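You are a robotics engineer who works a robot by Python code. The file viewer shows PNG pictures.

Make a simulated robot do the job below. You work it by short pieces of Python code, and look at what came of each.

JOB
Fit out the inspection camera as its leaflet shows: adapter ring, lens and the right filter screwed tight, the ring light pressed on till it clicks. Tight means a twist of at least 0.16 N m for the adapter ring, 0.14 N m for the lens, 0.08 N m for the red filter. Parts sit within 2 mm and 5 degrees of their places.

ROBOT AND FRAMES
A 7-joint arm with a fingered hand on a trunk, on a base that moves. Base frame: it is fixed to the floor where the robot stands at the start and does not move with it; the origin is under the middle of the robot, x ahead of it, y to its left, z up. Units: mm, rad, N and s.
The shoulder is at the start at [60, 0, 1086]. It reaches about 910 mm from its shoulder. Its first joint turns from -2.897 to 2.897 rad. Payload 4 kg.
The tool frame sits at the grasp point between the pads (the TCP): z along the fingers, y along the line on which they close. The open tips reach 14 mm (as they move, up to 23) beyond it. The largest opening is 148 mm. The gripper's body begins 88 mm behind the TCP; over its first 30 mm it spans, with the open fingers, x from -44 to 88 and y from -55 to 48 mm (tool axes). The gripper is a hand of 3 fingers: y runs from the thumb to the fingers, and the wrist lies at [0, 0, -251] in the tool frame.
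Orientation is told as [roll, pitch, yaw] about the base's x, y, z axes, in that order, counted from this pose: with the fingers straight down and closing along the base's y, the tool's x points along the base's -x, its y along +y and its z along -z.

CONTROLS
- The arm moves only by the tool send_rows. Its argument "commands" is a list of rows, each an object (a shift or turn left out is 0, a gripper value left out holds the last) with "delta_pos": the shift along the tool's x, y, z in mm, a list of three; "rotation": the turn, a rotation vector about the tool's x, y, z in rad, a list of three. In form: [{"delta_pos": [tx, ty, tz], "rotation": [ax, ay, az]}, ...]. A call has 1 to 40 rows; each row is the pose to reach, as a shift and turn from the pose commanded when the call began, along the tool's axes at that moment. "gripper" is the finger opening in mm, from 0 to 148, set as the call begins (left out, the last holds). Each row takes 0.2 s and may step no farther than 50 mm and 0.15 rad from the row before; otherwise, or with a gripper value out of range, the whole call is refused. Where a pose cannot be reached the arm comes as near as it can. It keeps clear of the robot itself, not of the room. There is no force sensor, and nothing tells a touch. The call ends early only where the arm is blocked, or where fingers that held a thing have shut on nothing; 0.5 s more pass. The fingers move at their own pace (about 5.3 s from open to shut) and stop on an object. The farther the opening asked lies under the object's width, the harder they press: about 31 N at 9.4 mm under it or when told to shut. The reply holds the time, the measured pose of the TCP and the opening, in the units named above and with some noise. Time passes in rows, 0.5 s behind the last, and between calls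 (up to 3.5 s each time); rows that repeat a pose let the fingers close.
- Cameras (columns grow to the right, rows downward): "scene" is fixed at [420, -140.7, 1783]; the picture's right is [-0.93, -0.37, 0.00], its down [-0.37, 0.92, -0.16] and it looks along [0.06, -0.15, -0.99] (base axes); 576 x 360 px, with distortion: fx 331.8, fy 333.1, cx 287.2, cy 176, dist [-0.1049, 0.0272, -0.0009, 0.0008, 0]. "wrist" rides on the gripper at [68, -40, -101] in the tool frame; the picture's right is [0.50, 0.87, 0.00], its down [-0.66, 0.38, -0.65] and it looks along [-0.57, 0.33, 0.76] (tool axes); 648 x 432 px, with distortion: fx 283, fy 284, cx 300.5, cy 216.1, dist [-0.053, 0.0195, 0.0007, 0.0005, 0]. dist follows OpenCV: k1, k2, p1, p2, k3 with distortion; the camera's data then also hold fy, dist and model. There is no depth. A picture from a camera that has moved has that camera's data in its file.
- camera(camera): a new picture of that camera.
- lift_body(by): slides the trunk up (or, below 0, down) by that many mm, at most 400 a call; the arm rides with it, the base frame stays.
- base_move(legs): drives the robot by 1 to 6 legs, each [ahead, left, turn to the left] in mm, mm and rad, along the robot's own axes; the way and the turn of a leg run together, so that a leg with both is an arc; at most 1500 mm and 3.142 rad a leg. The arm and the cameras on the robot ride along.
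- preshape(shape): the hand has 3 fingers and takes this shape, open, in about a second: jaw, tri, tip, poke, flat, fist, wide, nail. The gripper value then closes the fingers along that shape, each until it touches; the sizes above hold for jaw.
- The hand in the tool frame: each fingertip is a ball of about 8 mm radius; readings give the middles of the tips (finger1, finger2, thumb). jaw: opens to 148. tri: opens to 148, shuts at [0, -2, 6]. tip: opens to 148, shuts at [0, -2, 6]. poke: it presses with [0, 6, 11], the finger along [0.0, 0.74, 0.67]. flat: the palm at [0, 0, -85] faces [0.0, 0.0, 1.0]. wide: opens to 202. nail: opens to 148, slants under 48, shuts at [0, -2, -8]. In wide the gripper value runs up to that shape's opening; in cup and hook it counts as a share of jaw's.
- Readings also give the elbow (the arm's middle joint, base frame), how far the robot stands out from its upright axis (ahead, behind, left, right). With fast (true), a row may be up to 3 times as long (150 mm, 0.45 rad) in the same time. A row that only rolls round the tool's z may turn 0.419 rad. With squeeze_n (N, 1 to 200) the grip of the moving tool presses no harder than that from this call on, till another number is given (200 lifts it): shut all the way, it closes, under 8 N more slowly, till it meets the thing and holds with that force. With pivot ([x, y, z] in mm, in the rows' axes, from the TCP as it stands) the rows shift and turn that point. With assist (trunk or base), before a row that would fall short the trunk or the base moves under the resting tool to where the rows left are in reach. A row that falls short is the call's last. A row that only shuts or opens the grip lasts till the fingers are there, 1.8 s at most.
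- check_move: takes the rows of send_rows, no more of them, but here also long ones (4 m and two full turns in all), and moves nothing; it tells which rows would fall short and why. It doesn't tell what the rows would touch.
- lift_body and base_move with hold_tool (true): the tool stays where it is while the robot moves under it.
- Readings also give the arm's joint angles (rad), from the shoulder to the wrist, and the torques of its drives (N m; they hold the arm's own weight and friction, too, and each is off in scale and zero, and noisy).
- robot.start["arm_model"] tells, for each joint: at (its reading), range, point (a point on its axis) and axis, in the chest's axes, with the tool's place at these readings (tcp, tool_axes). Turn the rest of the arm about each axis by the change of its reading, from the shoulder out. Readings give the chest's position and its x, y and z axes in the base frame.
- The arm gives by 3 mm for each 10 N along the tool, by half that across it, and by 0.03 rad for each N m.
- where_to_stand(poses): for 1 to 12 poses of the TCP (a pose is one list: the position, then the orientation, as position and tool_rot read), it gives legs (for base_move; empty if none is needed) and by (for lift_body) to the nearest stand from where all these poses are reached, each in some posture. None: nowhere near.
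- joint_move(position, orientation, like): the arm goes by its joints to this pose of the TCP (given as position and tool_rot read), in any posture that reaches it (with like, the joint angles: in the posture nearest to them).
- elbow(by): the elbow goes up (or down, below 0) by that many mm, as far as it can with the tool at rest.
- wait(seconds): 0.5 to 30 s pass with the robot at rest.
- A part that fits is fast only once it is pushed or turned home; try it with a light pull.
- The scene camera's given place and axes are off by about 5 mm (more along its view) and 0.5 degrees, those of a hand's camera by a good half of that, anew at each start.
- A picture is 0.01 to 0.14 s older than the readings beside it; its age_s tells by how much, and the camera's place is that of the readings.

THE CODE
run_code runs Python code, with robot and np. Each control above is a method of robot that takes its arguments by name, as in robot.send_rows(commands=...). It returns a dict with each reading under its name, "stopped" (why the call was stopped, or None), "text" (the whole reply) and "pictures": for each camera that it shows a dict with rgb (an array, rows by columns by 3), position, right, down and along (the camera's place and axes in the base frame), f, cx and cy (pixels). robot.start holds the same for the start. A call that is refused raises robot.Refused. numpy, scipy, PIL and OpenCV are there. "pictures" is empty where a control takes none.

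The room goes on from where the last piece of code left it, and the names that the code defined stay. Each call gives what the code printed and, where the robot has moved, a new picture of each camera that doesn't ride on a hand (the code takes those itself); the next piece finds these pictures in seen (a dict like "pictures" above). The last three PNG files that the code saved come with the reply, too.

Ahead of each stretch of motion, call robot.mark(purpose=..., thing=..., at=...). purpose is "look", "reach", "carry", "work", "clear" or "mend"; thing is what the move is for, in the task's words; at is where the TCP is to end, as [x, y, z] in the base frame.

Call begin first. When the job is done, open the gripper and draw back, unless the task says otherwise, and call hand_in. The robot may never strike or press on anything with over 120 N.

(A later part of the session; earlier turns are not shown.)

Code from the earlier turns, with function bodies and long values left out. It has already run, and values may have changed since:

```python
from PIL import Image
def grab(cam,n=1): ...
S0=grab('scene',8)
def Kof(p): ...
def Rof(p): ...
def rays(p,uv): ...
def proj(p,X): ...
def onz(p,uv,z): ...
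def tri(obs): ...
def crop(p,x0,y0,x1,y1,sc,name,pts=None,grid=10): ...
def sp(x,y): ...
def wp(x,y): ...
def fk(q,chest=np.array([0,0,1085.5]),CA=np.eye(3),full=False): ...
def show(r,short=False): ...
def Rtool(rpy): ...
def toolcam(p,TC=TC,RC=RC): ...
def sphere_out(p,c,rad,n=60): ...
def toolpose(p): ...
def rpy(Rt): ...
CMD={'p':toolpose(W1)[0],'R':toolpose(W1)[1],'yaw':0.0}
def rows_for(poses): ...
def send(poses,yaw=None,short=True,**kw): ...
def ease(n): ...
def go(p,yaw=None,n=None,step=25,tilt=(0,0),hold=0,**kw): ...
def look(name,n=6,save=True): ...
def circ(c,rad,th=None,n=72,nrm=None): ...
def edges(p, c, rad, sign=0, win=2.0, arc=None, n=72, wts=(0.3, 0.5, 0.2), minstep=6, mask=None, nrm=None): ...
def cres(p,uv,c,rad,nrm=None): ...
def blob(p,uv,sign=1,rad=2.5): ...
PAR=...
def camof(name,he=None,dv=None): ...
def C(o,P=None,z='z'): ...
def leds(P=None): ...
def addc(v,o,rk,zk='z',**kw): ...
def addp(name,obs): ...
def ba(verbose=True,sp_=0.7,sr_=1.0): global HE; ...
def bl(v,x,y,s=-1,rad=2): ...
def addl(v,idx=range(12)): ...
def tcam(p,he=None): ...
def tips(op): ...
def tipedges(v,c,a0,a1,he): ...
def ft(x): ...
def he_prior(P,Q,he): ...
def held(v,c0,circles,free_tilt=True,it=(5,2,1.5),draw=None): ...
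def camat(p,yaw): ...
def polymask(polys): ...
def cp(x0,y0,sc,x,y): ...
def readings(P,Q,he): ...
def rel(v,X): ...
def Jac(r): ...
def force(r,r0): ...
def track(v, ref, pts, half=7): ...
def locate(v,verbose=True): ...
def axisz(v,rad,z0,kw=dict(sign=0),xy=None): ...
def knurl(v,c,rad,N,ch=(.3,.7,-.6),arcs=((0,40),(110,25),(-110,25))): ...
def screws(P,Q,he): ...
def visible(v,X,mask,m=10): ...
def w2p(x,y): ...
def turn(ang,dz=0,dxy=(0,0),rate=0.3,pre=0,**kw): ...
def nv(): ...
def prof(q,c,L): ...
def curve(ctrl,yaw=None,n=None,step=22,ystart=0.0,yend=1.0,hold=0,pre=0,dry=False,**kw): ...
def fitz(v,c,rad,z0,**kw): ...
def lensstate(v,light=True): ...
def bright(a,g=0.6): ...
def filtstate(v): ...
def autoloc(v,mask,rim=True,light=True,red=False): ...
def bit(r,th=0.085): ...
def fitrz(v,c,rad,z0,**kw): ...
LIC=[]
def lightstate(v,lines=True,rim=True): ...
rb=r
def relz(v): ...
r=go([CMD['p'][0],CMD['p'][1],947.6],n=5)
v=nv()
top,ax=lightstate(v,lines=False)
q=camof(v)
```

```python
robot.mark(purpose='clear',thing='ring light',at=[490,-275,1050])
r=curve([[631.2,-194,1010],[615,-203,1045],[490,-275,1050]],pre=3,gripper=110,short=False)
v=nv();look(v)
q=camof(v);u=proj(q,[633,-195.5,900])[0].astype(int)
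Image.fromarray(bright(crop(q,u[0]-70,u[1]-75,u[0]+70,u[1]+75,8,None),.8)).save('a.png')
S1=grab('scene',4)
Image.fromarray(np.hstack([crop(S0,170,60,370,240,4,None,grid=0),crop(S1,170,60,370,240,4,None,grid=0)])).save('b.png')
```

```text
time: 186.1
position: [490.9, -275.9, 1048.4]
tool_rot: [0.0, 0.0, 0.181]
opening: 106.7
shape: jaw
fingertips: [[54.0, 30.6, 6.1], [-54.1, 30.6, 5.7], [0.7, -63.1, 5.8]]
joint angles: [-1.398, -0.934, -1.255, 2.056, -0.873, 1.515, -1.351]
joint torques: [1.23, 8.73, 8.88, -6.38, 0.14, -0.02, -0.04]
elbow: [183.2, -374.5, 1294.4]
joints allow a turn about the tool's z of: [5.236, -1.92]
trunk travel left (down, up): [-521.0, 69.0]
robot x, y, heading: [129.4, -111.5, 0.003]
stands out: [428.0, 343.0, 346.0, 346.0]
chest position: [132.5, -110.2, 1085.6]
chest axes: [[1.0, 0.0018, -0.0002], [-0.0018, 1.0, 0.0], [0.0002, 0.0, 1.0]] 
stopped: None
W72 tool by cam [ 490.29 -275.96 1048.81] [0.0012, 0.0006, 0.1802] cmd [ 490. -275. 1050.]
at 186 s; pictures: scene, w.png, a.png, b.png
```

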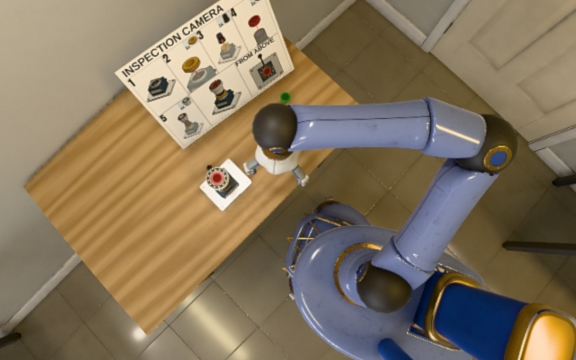

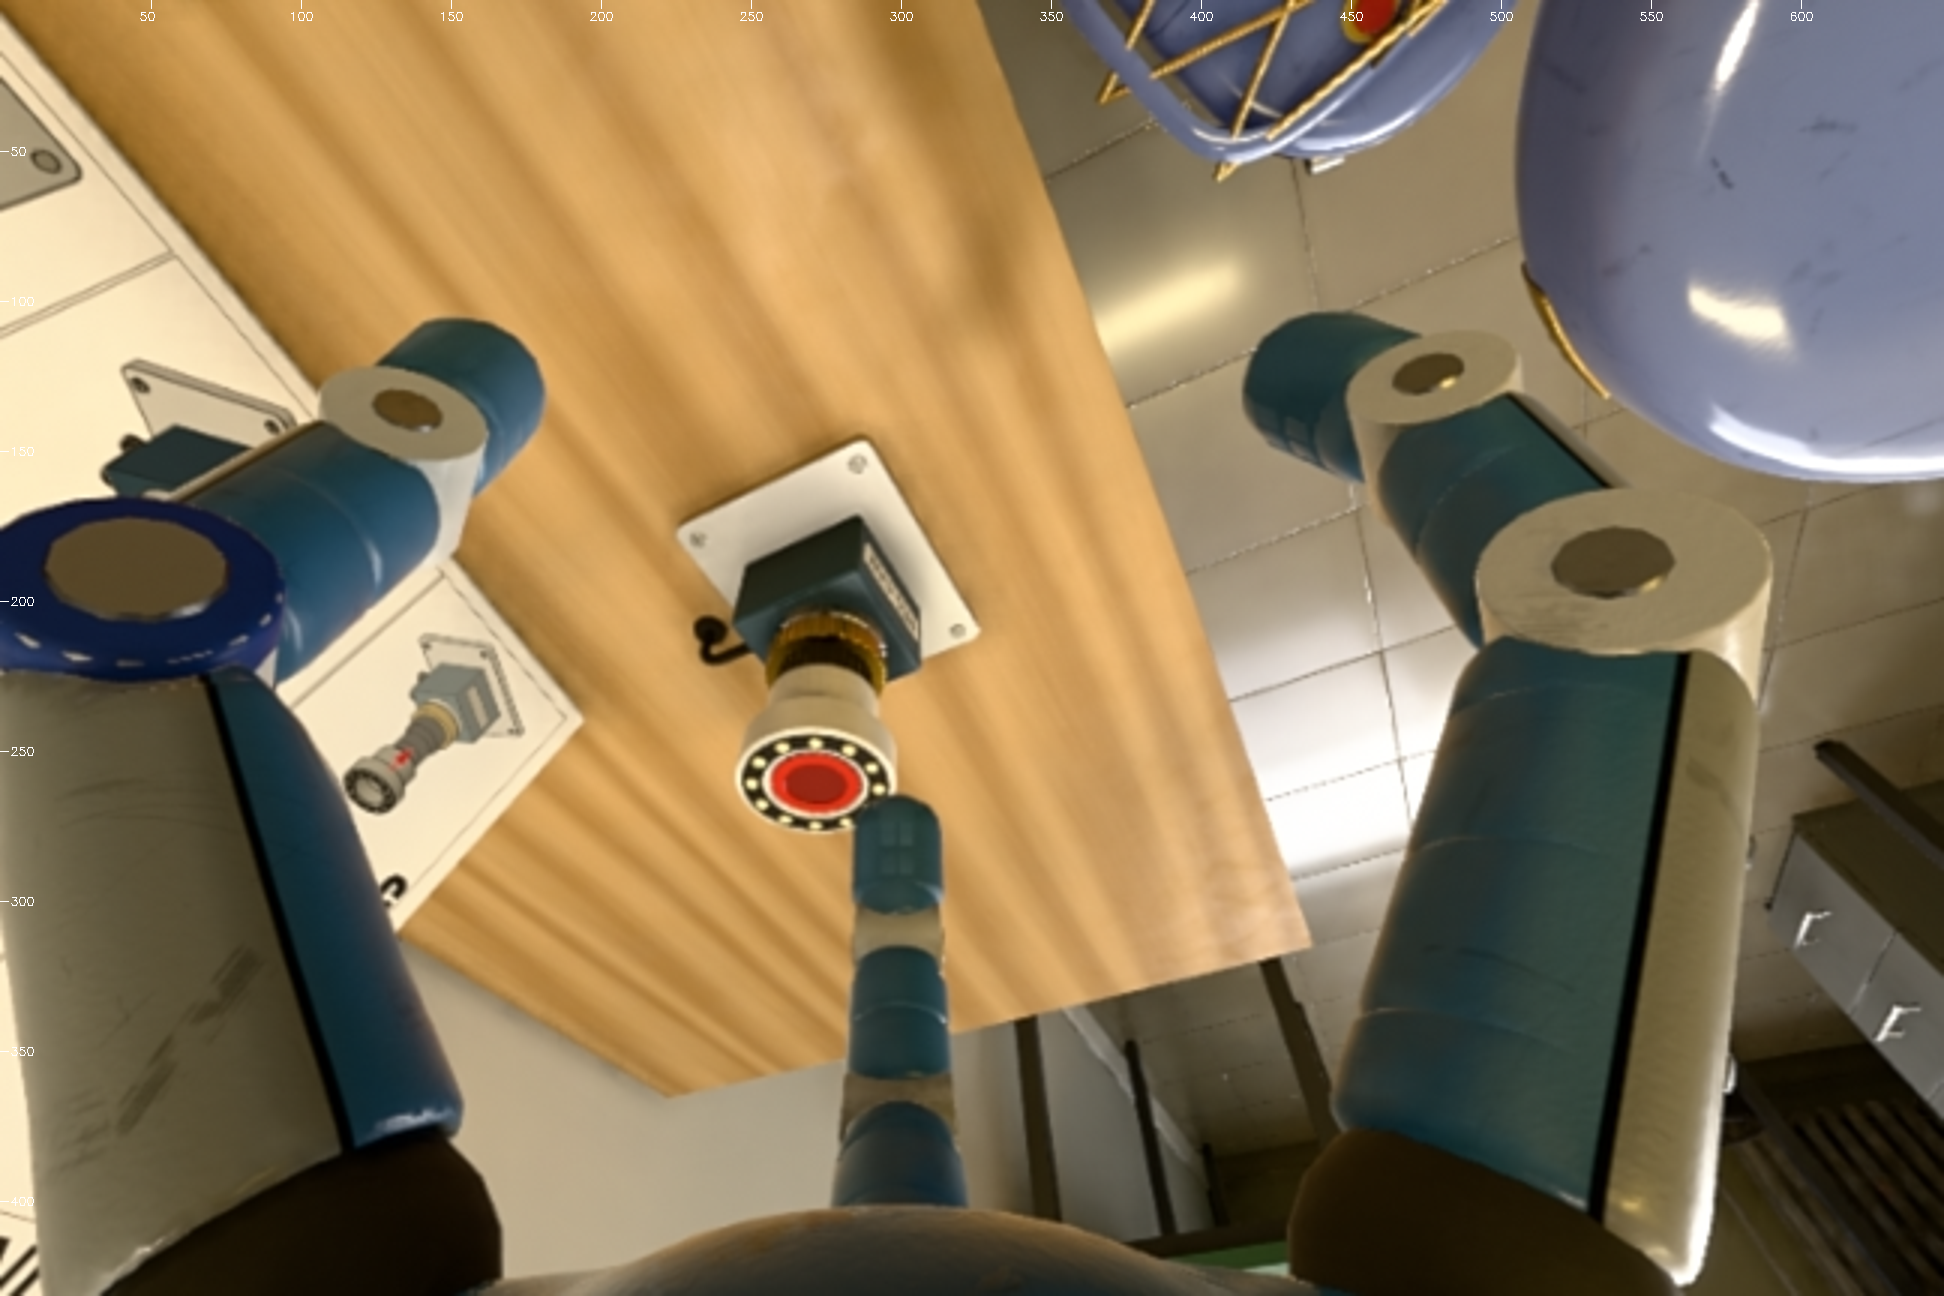

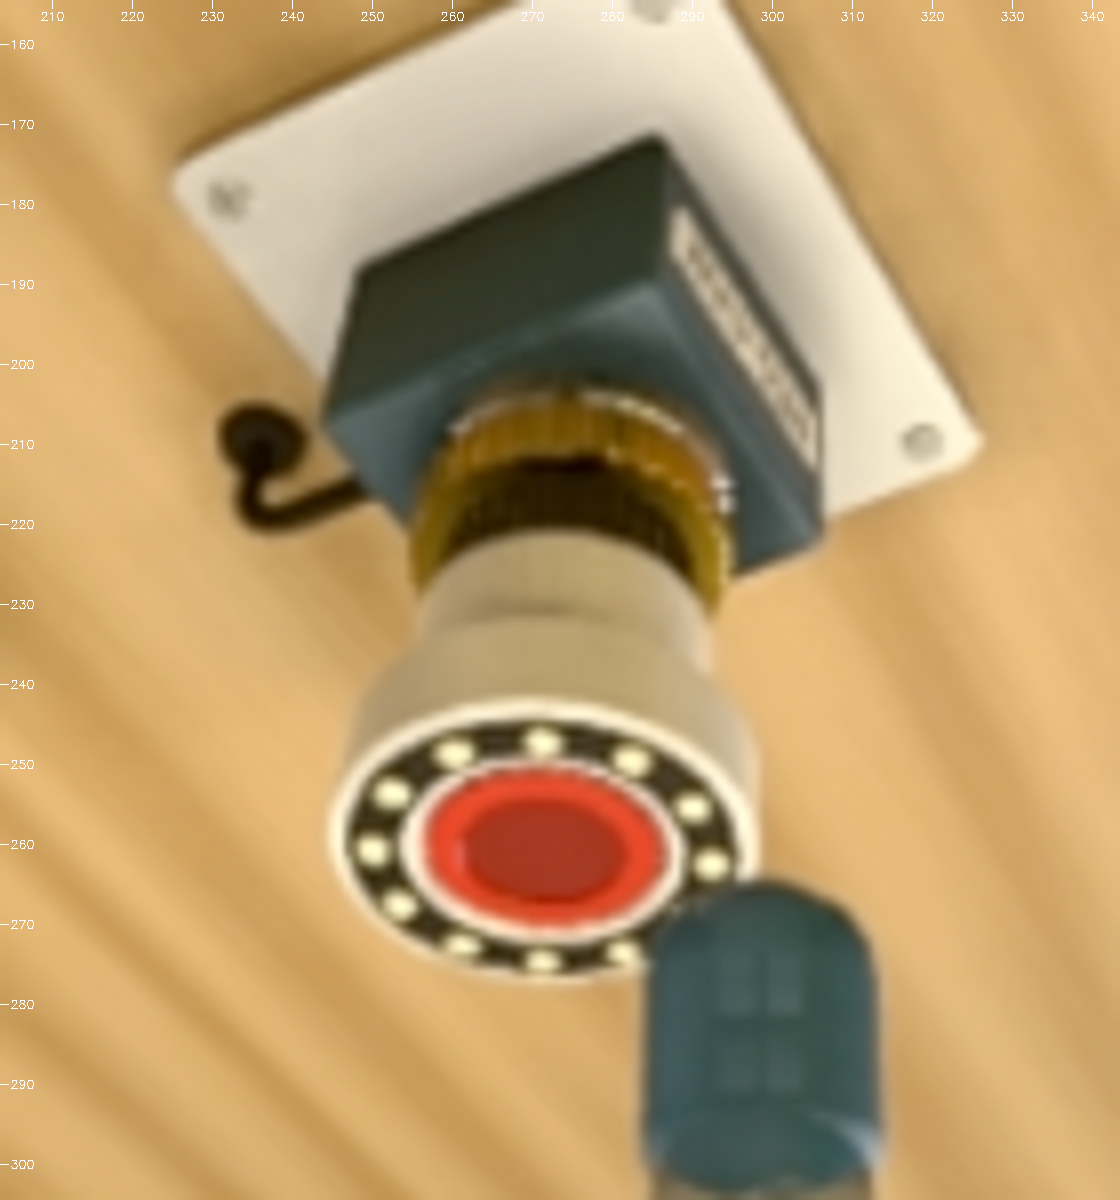

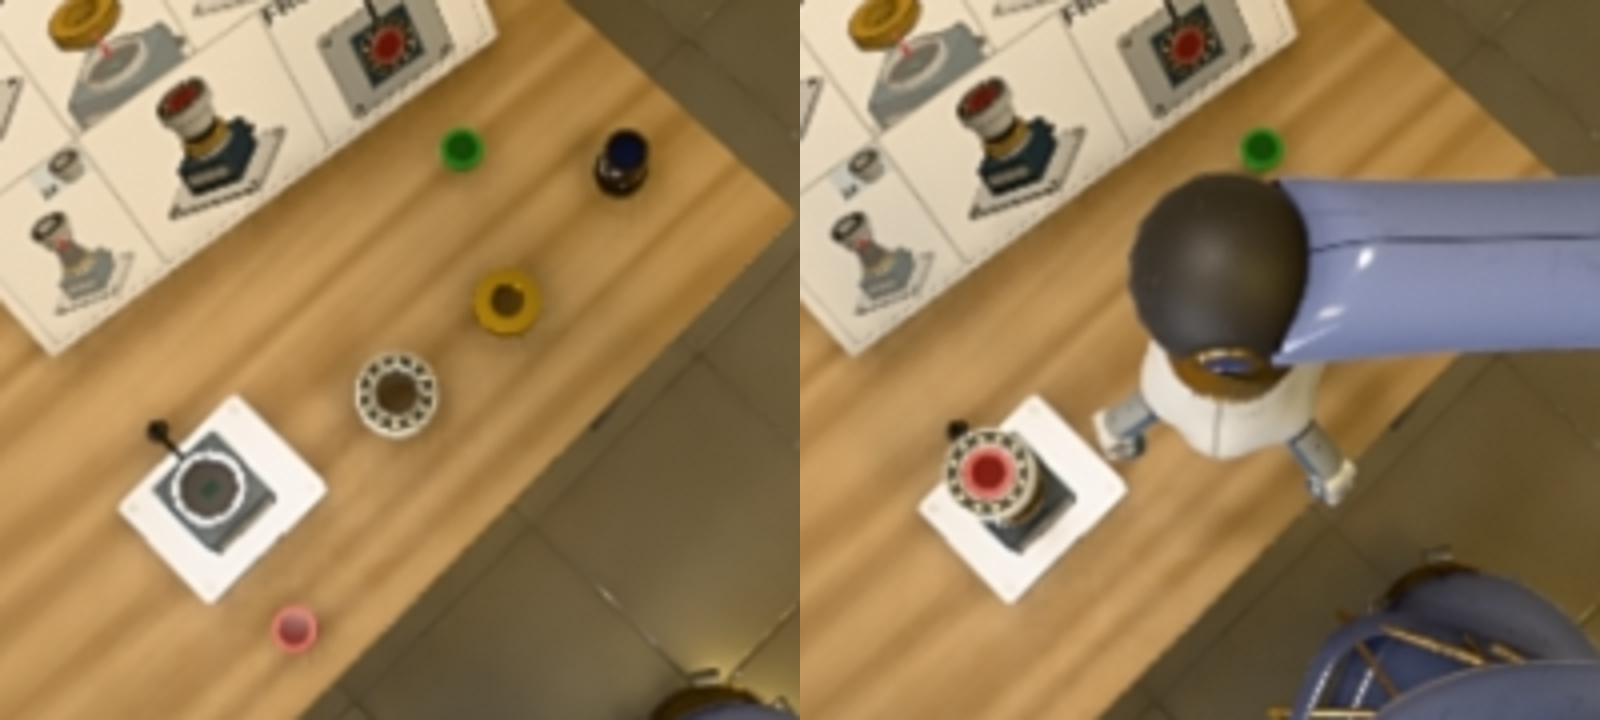

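Request:
hand_in()

```text
Handed in.
```

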